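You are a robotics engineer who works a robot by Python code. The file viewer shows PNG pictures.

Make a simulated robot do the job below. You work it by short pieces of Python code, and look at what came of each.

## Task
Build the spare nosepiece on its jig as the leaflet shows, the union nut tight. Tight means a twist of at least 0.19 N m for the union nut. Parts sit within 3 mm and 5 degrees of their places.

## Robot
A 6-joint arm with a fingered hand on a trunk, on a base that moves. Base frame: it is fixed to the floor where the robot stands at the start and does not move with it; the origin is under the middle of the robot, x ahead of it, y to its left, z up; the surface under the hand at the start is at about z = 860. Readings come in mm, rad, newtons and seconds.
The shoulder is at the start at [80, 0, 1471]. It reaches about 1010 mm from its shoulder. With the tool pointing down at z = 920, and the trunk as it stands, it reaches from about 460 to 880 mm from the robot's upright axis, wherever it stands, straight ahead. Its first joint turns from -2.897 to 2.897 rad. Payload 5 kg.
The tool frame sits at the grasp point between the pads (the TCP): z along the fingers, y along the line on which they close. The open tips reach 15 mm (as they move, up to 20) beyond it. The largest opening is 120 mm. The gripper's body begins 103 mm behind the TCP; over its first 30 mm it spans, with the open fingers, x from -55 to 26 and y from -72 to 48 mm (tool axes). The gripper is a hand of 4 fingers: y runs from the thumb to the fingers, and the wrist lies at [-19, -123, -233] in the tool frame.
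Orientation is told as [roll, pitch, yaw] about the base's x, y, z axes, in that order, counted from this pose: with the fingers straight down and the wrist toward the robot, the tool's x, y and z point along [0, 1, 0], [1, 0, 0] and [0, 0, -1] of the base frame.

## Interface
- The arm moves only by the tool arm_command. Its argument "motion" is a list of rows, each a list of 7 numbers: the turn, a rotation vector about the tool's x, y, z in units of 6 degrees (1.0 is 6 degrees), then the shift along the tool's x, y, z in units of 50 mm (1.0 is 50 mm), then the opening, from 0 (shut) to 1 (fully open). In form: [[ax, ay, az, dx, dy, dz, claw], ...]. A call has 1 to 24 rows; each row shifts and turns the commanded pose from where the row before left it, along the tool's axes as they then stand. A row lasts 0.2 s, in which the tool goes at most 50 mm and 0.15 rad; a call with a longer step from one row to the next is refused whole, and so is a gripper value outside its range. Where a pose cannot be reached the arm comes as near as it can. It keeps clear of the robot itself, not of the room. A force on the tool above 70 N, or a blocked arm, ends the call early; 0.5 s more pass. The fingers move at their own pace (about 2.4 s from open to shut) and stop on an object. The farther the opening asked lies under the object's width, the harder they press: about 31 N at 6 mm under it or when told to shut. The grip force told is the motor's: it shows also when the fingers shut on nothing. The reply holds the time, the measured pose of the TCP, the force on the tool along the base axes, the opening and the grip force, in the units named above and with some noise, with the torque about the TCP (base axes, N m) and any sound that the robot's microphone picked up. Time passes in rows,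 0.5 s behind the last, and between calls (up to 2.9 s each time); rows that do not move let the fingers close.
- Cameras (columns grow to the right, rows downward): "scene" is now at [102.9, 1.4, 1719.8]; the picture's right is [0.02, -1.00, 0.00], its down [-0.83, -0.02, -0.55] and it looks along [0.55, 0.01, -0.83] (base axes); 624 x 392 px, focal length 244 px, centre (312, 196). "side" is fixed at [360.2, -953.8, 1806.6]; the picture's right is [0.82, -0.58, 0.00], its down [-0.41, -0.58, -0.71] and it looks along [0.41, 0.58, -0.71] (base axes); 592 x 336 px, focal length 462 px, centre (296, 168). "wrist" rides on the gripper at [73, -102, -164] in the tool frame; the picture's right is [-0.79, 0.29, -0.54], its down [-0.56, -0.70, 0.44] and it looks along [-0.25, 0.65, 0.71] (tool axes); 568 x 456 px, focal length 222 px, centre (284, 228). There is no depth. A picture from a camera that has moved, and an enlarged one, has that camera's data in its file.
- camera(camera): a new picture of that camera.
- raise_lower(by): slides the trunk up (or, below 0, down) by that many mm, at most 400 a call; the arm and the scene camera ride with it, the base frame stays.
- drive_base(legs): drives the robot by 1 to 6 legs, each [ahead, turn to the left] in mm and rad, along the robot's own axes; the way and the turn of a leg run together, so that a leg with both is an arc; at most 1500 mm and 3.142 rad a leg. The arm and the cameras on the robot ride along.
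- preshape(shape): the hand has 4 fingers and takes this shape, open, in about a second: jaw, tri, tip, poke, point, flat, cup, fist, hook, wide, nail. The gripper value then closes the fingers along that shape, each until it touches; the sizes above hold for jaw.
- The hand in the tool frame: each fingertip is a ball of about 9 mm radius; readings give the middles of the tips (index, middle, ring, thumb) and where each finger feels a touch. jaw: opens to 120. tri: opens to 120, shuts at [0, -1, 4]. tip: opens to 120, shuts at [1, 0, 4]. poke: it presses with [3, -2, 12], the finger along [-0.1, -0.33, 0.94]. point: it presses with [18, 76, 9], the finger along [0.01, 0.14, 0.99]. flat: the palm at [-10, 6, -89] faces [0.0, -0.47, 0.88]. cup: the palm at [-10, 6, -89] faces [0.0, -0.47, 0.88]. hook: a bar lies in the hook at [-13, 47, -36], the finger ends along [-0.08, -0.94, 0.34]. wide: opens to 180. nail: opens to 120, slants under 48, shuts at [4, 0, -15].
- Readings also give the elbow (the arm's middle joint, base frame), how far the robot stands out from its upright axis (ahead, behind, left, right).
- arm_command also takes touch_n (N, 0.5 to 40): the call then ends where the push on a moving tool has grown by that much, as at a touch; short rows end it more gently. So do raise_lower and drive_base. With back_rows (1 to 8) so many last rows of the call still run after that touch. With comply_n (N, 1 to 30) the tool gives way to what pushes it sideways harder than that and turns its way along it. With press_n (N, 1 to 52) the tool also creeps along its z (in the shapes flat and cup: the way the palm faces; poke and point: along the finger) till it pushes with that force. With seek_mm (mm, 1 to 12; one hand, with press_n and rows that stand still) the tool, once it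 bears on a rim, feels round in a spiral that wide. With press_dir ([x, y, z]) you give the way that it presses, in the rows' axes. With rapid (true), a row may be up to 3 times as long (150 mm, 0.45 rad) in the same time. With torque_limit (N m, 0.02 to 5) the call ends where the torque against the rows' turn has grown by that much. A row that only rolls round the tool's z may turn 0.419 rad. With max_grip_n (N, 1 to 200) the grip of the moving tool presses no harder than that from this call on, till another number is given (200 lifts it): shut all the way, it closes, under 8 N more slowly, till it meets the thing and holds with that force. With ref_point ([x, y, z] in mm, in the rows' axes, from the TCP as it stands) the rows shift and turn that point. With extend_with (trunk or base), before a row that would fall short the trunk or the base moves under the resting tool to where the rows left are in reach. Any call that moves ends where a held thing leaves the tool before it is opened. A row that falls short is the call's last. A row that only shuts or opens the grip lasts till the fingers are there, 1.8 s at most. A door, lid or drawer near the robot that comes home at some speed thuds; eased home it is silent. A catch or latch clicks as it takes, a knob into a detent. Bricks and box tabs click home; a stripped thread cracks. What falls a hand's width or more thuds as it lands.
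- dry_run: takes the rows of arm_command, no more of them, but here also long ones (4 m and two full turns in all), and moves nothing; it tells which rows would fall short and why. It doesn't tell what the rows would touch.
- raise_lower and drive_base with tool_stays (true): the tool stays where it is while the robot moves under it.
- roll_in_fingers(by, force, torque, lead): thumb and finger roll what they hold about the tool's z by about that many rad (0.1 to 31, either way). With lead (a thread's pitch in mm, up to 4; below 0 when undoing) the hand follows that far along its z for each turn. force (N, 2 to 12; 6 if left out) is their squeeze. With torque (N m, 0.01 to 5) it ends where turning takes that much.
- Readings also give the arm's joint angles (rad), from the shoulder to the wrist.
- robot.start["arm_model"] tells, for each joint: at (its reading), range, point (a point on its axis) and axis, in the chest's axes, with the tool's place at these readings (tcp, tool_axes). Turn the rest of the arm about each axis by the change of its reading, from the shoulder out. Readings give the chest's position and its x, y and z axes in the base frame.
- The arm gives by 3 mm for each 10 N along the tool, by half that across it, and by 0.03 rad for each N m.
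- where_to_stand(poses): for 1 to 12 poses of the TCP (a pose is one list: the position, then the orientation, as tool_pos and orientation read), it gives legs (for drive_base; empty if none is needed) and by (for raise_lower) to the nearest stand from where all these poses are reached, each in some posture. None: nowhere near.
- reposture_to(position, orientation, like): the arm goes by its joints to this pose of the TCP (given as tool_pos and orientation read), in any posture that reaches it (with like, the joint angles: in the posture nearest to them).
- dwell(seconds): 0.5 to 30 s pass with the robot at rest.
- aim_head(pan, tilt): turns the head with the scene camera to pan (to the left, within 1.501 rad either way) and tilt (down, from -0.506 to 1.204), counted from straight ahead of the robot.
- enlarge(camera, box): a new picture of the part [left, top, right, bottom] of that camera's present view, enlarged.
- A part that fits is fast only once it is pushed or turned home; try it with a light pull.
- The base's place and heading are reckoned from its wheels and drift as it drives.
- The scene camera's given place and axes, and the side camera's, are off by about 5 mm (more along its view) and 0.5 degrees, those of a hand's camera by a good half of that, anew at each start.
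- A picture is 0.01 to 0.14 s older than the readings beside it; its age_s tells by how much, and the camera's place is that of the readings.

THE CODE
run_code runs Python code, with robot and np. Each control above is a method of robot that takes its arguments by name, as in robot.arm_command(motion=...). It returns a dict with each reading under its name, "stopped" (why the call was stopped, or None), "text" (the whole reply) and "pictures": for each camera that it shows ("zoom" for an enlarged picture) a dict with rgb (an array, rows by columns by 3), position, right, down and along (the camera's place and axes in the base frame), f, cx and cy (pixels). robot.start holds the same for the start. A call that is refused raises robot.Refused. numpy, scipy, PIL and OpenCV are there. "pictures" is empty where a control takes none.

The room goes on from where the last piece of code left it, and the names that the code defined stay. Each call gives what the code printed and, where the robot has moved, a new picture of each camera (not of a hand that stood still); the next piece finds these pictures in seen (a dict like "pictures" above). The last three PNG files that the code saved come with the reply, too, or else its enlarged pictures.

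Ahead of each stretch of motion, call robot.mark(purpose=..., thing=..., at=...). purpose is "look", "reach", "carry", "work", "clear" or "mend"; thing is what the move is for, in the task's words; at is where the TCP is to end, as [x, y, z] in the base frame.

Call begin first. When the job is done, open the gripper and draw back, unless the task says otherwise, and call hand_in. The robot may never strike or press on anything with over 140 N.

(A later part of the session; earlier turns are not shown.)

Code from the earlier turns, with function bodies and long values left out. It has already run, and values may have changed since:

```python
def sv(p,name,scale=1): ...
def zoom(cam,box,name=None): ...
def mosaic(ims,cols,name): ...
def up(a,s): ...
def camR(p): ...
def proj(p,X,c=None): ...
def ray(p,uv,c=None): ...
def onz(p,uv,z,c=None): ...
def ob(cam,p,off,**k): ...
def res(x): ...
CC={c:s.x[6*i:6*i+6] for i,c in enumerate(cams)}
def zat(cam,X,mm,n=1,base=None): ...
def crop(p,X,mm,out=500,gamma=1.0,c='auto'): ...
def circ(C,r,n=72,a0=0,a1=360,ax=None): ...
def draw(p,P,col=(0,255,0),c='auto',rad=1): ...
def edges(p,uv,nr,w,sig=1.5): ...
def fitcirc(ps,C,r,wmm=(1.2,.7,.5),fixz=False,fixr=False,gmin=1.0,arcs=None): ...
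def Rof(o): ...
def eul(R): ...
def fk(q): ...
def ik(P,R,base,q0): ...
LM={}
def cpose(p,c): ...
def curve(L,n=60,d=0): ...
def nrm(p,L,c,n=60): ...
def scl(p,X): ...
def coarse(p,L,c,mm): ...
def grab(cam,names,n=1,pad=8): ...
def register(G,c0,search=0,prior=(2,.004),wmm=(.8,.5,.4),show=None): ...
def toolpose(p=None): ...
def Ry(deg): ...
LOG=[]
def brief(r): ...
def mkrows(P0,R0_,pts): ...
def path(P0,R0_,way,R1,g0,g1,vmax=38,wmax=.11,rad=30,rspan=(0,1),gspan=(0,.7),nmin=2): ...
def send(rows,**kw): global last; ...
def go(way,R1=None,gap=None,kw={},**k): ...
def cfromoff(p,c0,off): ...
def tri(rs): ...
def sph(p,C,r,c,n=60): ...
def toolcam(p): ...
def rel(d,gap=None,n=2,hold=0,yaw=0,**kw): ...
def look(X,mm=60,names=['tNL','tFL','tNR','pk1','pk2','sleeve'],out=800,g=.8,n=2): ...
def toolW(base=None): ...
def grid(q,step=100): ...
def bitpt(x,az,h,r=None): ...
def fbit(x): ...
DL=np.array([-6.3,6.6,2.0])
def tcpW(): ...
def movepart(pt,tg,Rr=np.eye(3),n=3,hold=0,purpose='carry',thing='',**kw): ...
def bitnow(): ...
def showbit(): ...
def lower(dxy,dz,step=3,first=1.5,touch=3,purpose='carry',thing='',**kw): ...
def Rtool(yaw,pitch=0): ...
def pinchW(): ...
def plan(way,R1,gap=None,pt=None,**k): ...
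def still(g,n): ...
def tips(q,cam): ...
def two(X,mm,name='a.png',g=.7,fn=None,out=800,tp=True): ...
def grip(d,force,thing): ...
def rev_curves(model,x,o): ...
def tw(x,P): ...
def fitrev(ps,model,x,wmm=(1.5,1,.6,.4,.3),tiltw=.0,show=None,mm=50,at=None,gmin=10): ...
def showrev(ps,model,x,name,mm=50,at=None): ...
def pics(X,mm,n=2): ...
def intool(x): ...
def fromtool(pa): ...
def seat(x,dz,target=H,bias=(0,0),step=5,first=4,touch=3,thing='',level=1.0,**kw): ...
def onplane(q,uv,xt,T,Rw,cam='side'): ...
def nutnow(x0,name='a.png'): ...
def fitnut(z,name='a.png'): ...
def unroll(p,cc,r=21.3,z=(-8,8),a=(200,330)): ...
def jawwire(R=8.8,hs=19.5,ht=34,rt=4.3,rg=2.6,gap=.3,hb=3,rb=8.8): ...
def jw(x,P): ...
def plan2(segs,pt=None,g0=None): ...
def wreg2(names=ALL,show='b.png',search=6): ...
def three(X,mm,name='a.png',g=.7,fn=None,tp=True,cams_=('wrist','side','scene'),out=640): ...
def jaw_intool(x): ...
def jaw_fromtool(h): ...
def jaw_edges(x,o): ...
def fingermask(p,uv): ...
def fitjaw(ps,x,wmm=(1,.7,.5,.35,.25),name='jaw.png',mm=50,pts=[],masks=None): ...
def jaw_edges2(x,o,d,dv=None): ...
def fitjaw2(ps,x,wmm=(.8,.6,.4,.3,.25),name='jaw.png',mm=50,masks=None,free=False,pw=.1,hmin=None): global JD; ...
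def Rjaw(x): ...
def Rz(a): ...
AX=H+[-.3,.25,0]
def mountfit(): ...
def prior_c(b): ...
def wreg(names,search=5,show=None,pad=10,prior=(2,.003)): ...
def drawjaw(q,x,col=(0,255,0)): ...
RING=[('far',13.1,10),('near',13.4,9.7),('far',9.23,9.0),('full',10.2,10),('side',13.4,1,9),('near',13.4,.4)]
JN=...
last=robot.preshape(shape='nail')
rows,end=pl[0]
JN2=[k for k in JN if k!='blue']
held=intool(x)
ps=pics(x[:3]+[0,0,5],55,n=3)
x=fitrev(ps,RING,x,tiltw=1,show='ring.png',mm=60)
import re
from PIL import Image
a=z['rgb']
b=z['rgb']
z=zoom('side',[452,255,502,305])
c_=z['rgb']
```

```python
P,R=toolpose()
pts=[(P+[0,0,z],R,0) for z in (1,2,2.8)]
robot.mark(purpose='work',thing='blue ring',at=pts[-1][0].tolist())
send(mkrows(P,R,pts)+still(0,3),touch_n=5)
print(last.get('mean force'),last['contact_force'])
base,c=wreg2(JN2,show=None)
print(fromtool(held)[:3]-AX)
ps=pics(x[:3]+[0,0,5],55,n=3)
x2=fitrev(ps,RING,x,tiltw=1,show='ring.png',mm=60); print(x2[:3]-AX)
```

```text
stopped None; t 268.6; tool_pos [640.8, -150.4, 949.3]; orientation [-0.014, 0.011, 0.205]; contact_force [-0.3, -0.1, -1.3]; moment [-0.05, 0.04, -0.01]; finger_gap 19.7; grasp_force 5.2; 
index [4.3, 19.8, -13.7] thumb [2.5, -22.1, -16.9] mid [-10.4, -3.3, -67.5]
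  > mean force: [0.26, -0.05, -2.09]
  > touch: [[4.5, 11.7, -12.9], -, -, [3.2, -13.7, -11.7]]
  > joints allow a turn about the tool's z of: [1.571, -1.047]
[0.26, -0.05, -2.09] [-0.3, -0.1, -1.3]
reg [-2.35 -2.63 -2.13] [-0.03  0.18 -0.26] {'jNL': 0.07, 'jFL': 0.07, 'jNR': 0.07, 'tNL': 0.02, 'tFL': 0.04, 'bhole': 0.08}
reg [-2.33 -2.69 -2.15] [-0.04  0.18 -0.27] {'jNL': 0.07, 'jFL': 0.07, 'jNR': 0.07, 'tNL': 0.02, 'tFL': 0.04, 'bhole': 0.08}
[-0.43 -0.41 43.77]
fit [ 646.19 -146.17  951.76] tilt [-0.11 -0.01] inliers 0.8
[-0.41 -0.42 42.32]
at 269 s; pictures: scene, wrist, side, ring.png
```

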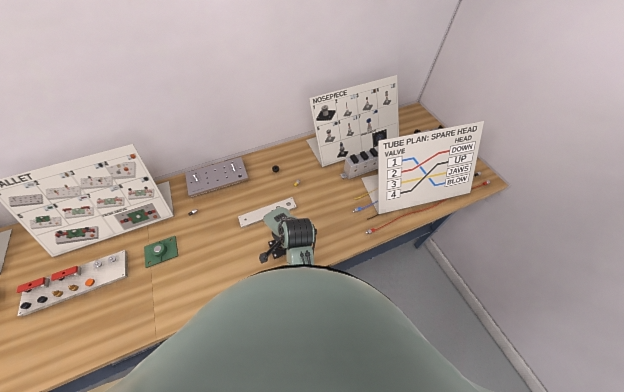

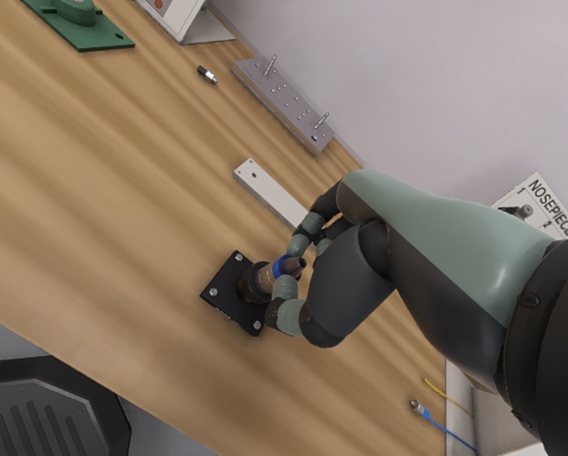

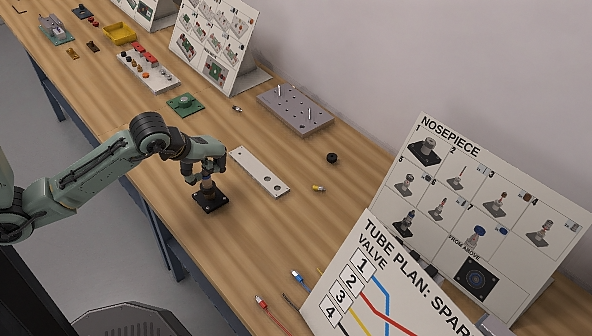

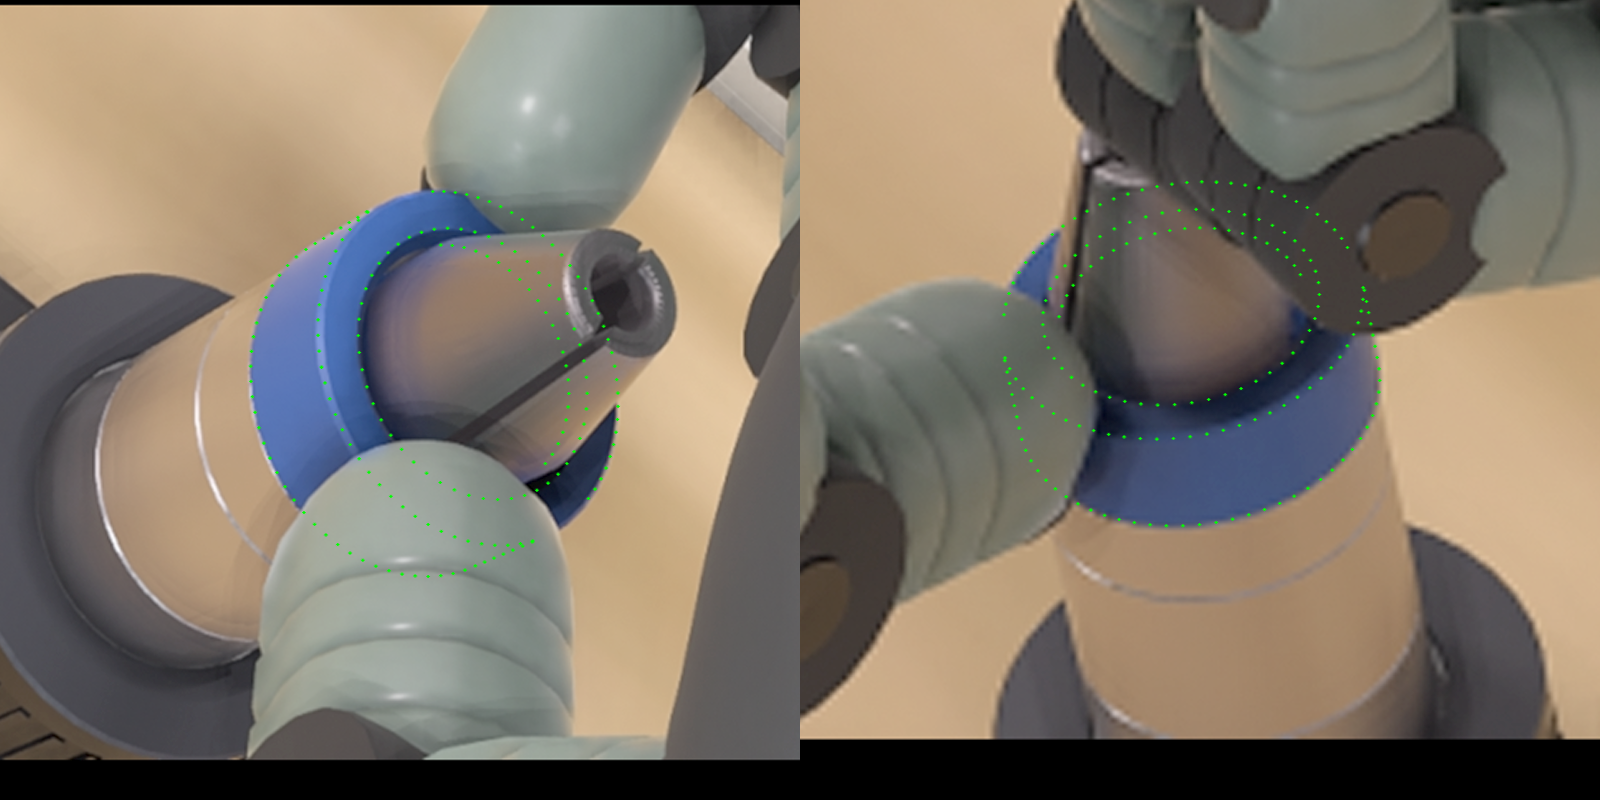

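```python
for l in LOG:
    if l.get('shape')=='nail': print(l['t'],l['finger_gap'],l['fingertips'])
Pw,Rw=toolW()
print('jaw tip in tool',Rw.T@(AX+[0,0,70]-Pw)-DL, DL)
```

```text
252.9 38.9 [[2.8, 28.5, -15.4], [-12.1, -4.3, -54.5], [-33.4, -7.6, -64.9], [3.3, -28.9, -17.1]]
255.3 35.2 [[2.8, 27.1, -15.3], [-11.1, -4.1, -54.7], [-33.4, -7.6, -64.9], [3.2, -27.6, -16.9]]
256.9 35.2 [[2.8, 27.1, -15.3], [-11.1, -4.1, -54.7], [-33.4, -7.6, -64.9], [3.2, -27.6, -16.9]]
259.0 20.6 [[4.3, 19.8, -13.7], [-10.4, -3.3, -67.5], [-32.4, -6.0, -76.1], [3.1, -23.0, -17.1]]
260.7 20.2 [[4.3, 19.8, -13.7], [-10.4, -3.3, -67.5], [-32.4, -6.0, -76.1], [3.3, -21.7, -15.2]]
264.5 20.2 [[4.3, 19.8, -13.7], [-10.4, -3.3, -67.5], [-32.4, -6.0, -76.1], [3.3, -21.7, -15.2]]
267.2 20.2 [[4.3, 19.8, -13.7], [-10.4, -3.3, -67.5], [-32.4, -6.0, -76.1], [2.5, -22.1, -16.9]]
268.6 19.7 [[4.3, 19.8, -13.7], [-10.4, -3.3, -67.5], [-32.4, -6.0, -76.1], [2.5, -22.1, -16.9]]
jaw tip in tool [  4.39  -1.43 -31.05] [-6.3  6.6  2. ]
at 269 s; pictures: none, as the robot has not moved
```

```python
P,R=toolpose()
zs=[(0,29),(3,29),(9,30),(18,33),(31,38),(47,44),(65,54),(84,64),(102,74),(117,84),(128,94),(136,104),(140,114),(141,120)]
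pts=[(P+[max(0,z-47)*0.15,-max(0,z-47)*0.15,z],R,g/120) for z,g in zs]
rows=mkrows(P,R,pts)
print(robot.dry_run(motion=rows)['text'].split('\n')[0])
if 'every row is in reach' in robot.dry_run(motion=rows)['text']:
    robot.mark(purpose='clear',thing='blue ring',at=pts[-1][0].tolist())
    send(rows)
    base,c=wreg2(JN2+['jFR'] if 'jFR' in LM else JN2,show=None)
    ps=pics(AX+[0,0,48],55,n=3)
    x3=fitrev(ps,RING,x,tiltw=1,show='ring.png',mm=60); print(x3[:3]-AX)
    three(AX+[0,0,25],130,name='jig.png',tp=False)
```

```text
every row is in reach
stopped None; t 272.7; tool_pos [655.4, -164.5, 1091.9]; orientation [-0.014, 0.009, 0.205]; contact_force [-0.3, -0.1, -0.2]; moment [-0.02, 0.01, 0.01]; finger_gap 93.9; grasp_force 0.0; 
index [-0.6, 55.2, 5.2] thumb [0.2, -55.7, 4.0] mid [-11.1, -4.7, -56.0]
  > joints allow a turn about the tool's z of: [0.873, -0.175]
reg [-4.79 -3.2  -2.34] [ 0.05  0.45 -0.23] {'jNL': 0.08, 'jFL': 0.08, 'jNR': 0.09, 'tNL': 0.02, 'tFL': 0.02, 'bhole': 0.04, 'jFR': 0.07}
reg [-4.84 -3.21 -2.36] [ 0.05  0.46 -0.24] {'jNL': 0.08, 'jFL': 0.07, 'jNR': 0.08, 'tNL': 0.02, 'tFL': 0.02, 'bhole': 0.04, 'jFR': 0.08}
fit [ 646.51 -145.78  951.38] tilt [-0.05 -0.84] inliers 0.87
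[-0.09 -0.03 41.94]
at 277 s; pictures: scene, wrist, side, ring.png, jig.png
```

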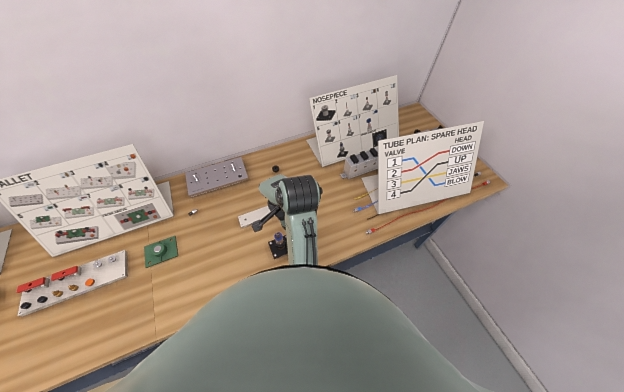

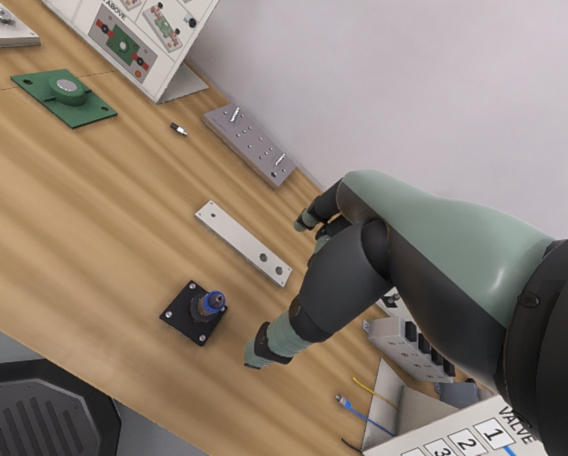

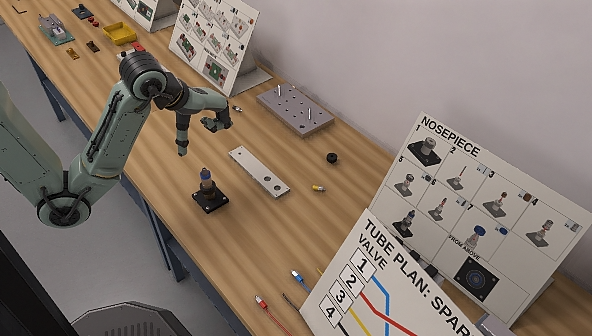

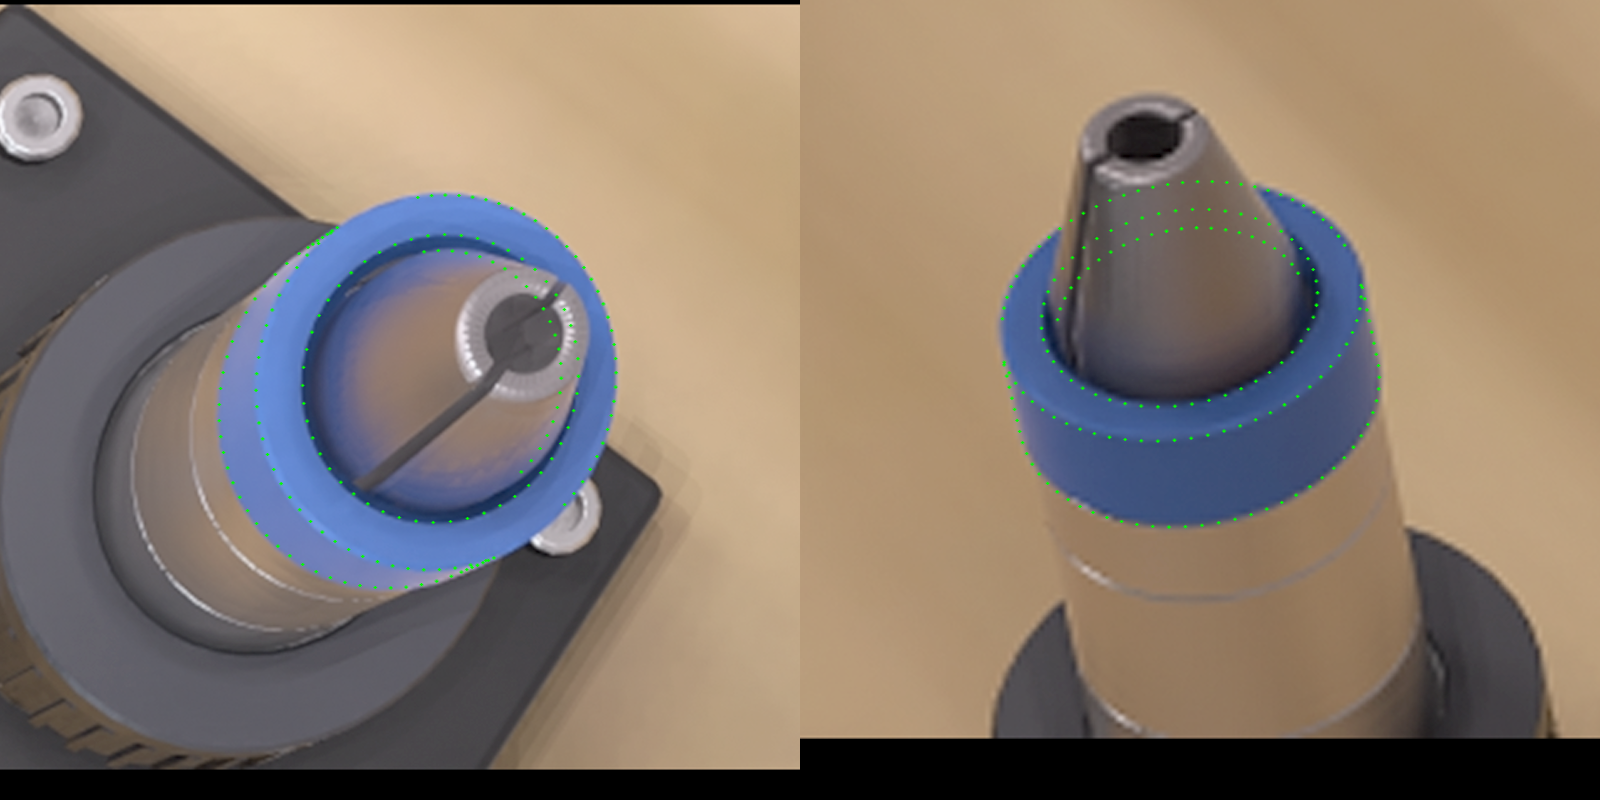

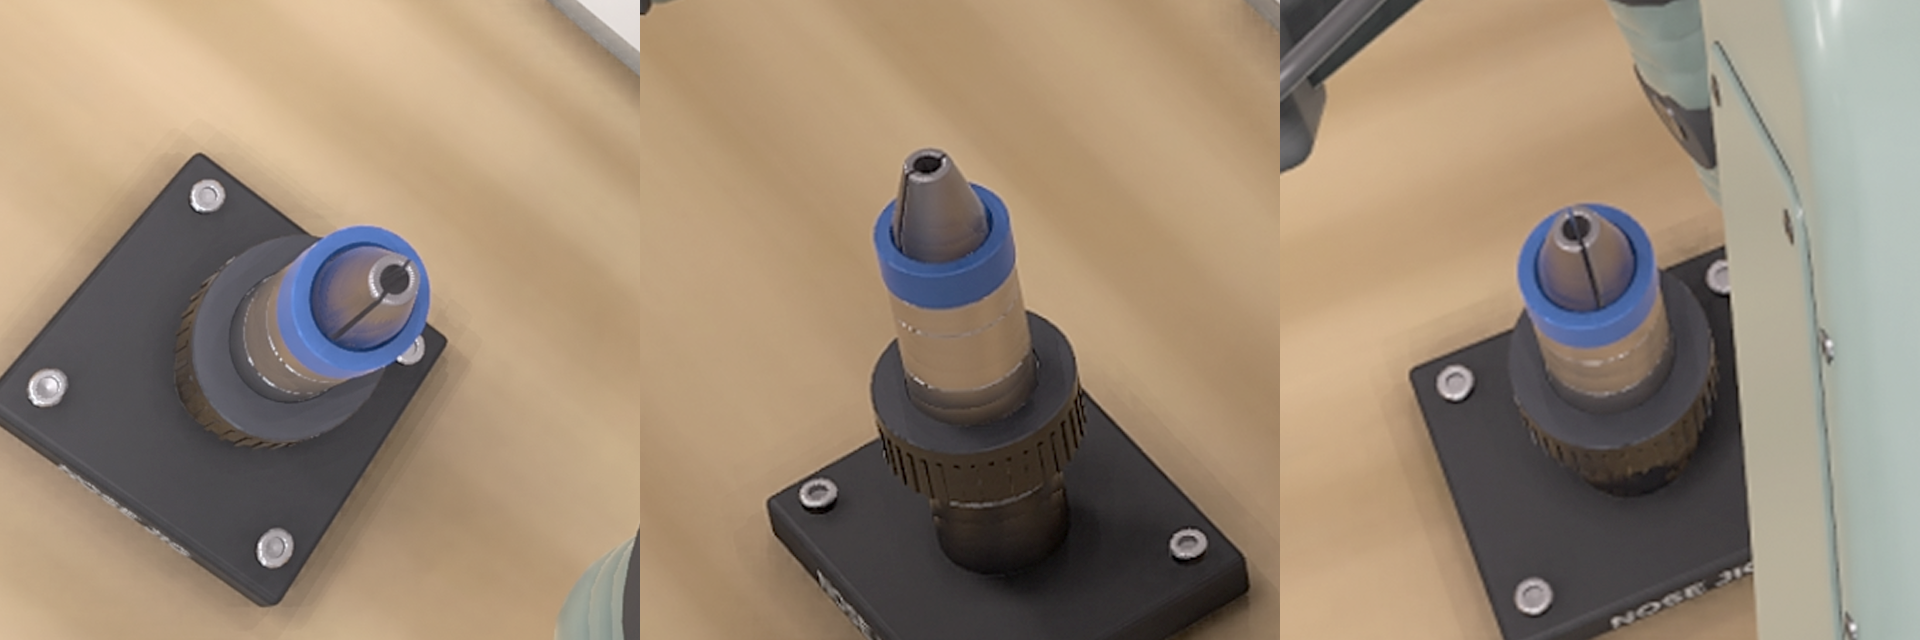

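```python
import cv2
def rect(p,C,z,half=7,n=640):
    g=np.linspace(half,-half,n); U,V=np.meshgrid(g,g,indexing='ij')
    a=np.radians(4.5); ex=np.array([np.cos(a),np.sin(a),0]); ey=np.array([-np.sin(a),np.cos(a),0])
    Pts=np.r_[C[:2],z]+U.reshape(-1,1)*ex+V.reshape(-1,1)*ey
    uv=proj(p,Pts,CC[p['cam']]).reshape(n,n,2).astype(np.float32)
    im=cv2.remap(p['rgb'],uv[...,0]-.5,uv[...,1]-.5,cv2.INTER_CUBIC)
    im=im.copy(); im[::8,n//2]=[0,255,0]
    return im
ims=[rect(zat(cam,AX+[0,0,70],25,n=4),AX,AX[2]+70) for cam in('wrist','side','scene')]
mosaic(ims,3,'split.png')
a=robot.start['pictures']['side']['rgb']; b=robot.camera(camera='side')['pictures']['side']['rgb']
Image.fromarray(np.vstack([a,b])).resize((592*2,336*4),Image.BICUBIC).save('cmp.png')
```

```text
at 281 s; pictures: split.png, cmp.png
```

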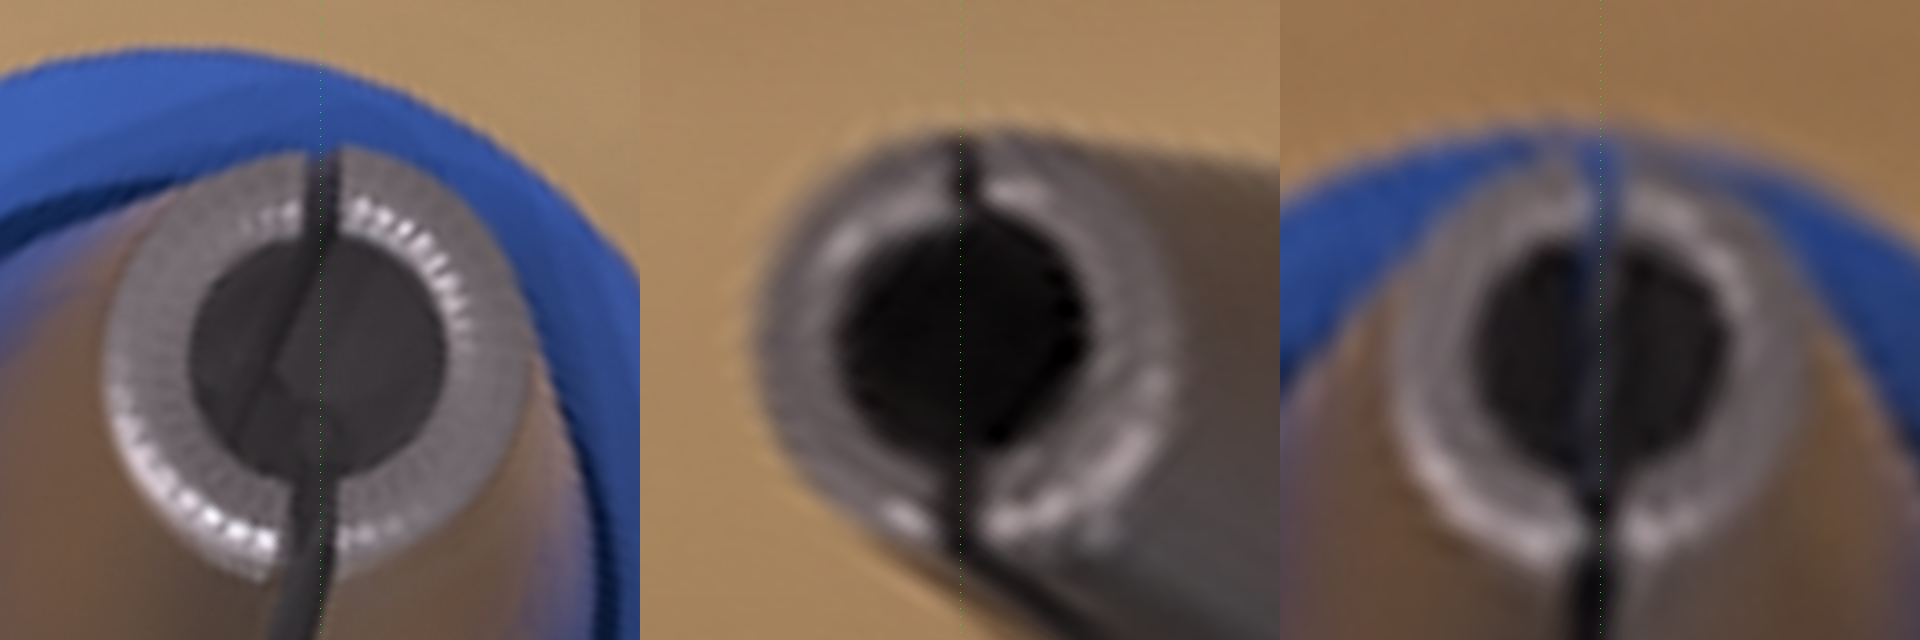

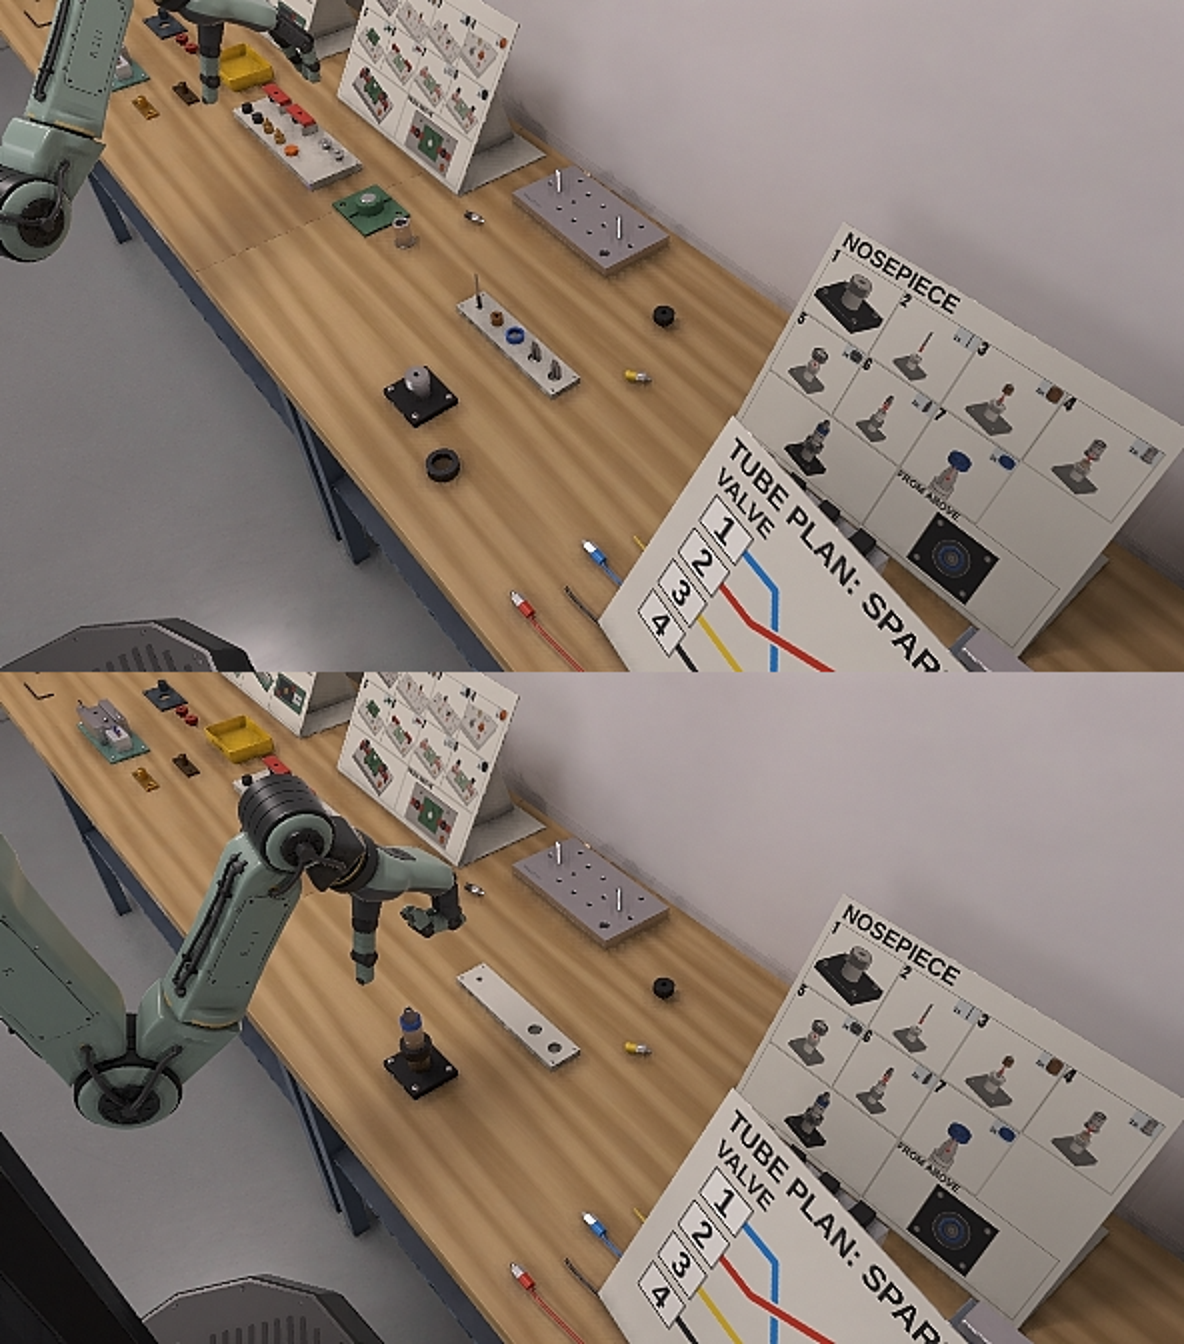

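Request:
hand_in()

```text
Handed in.
```

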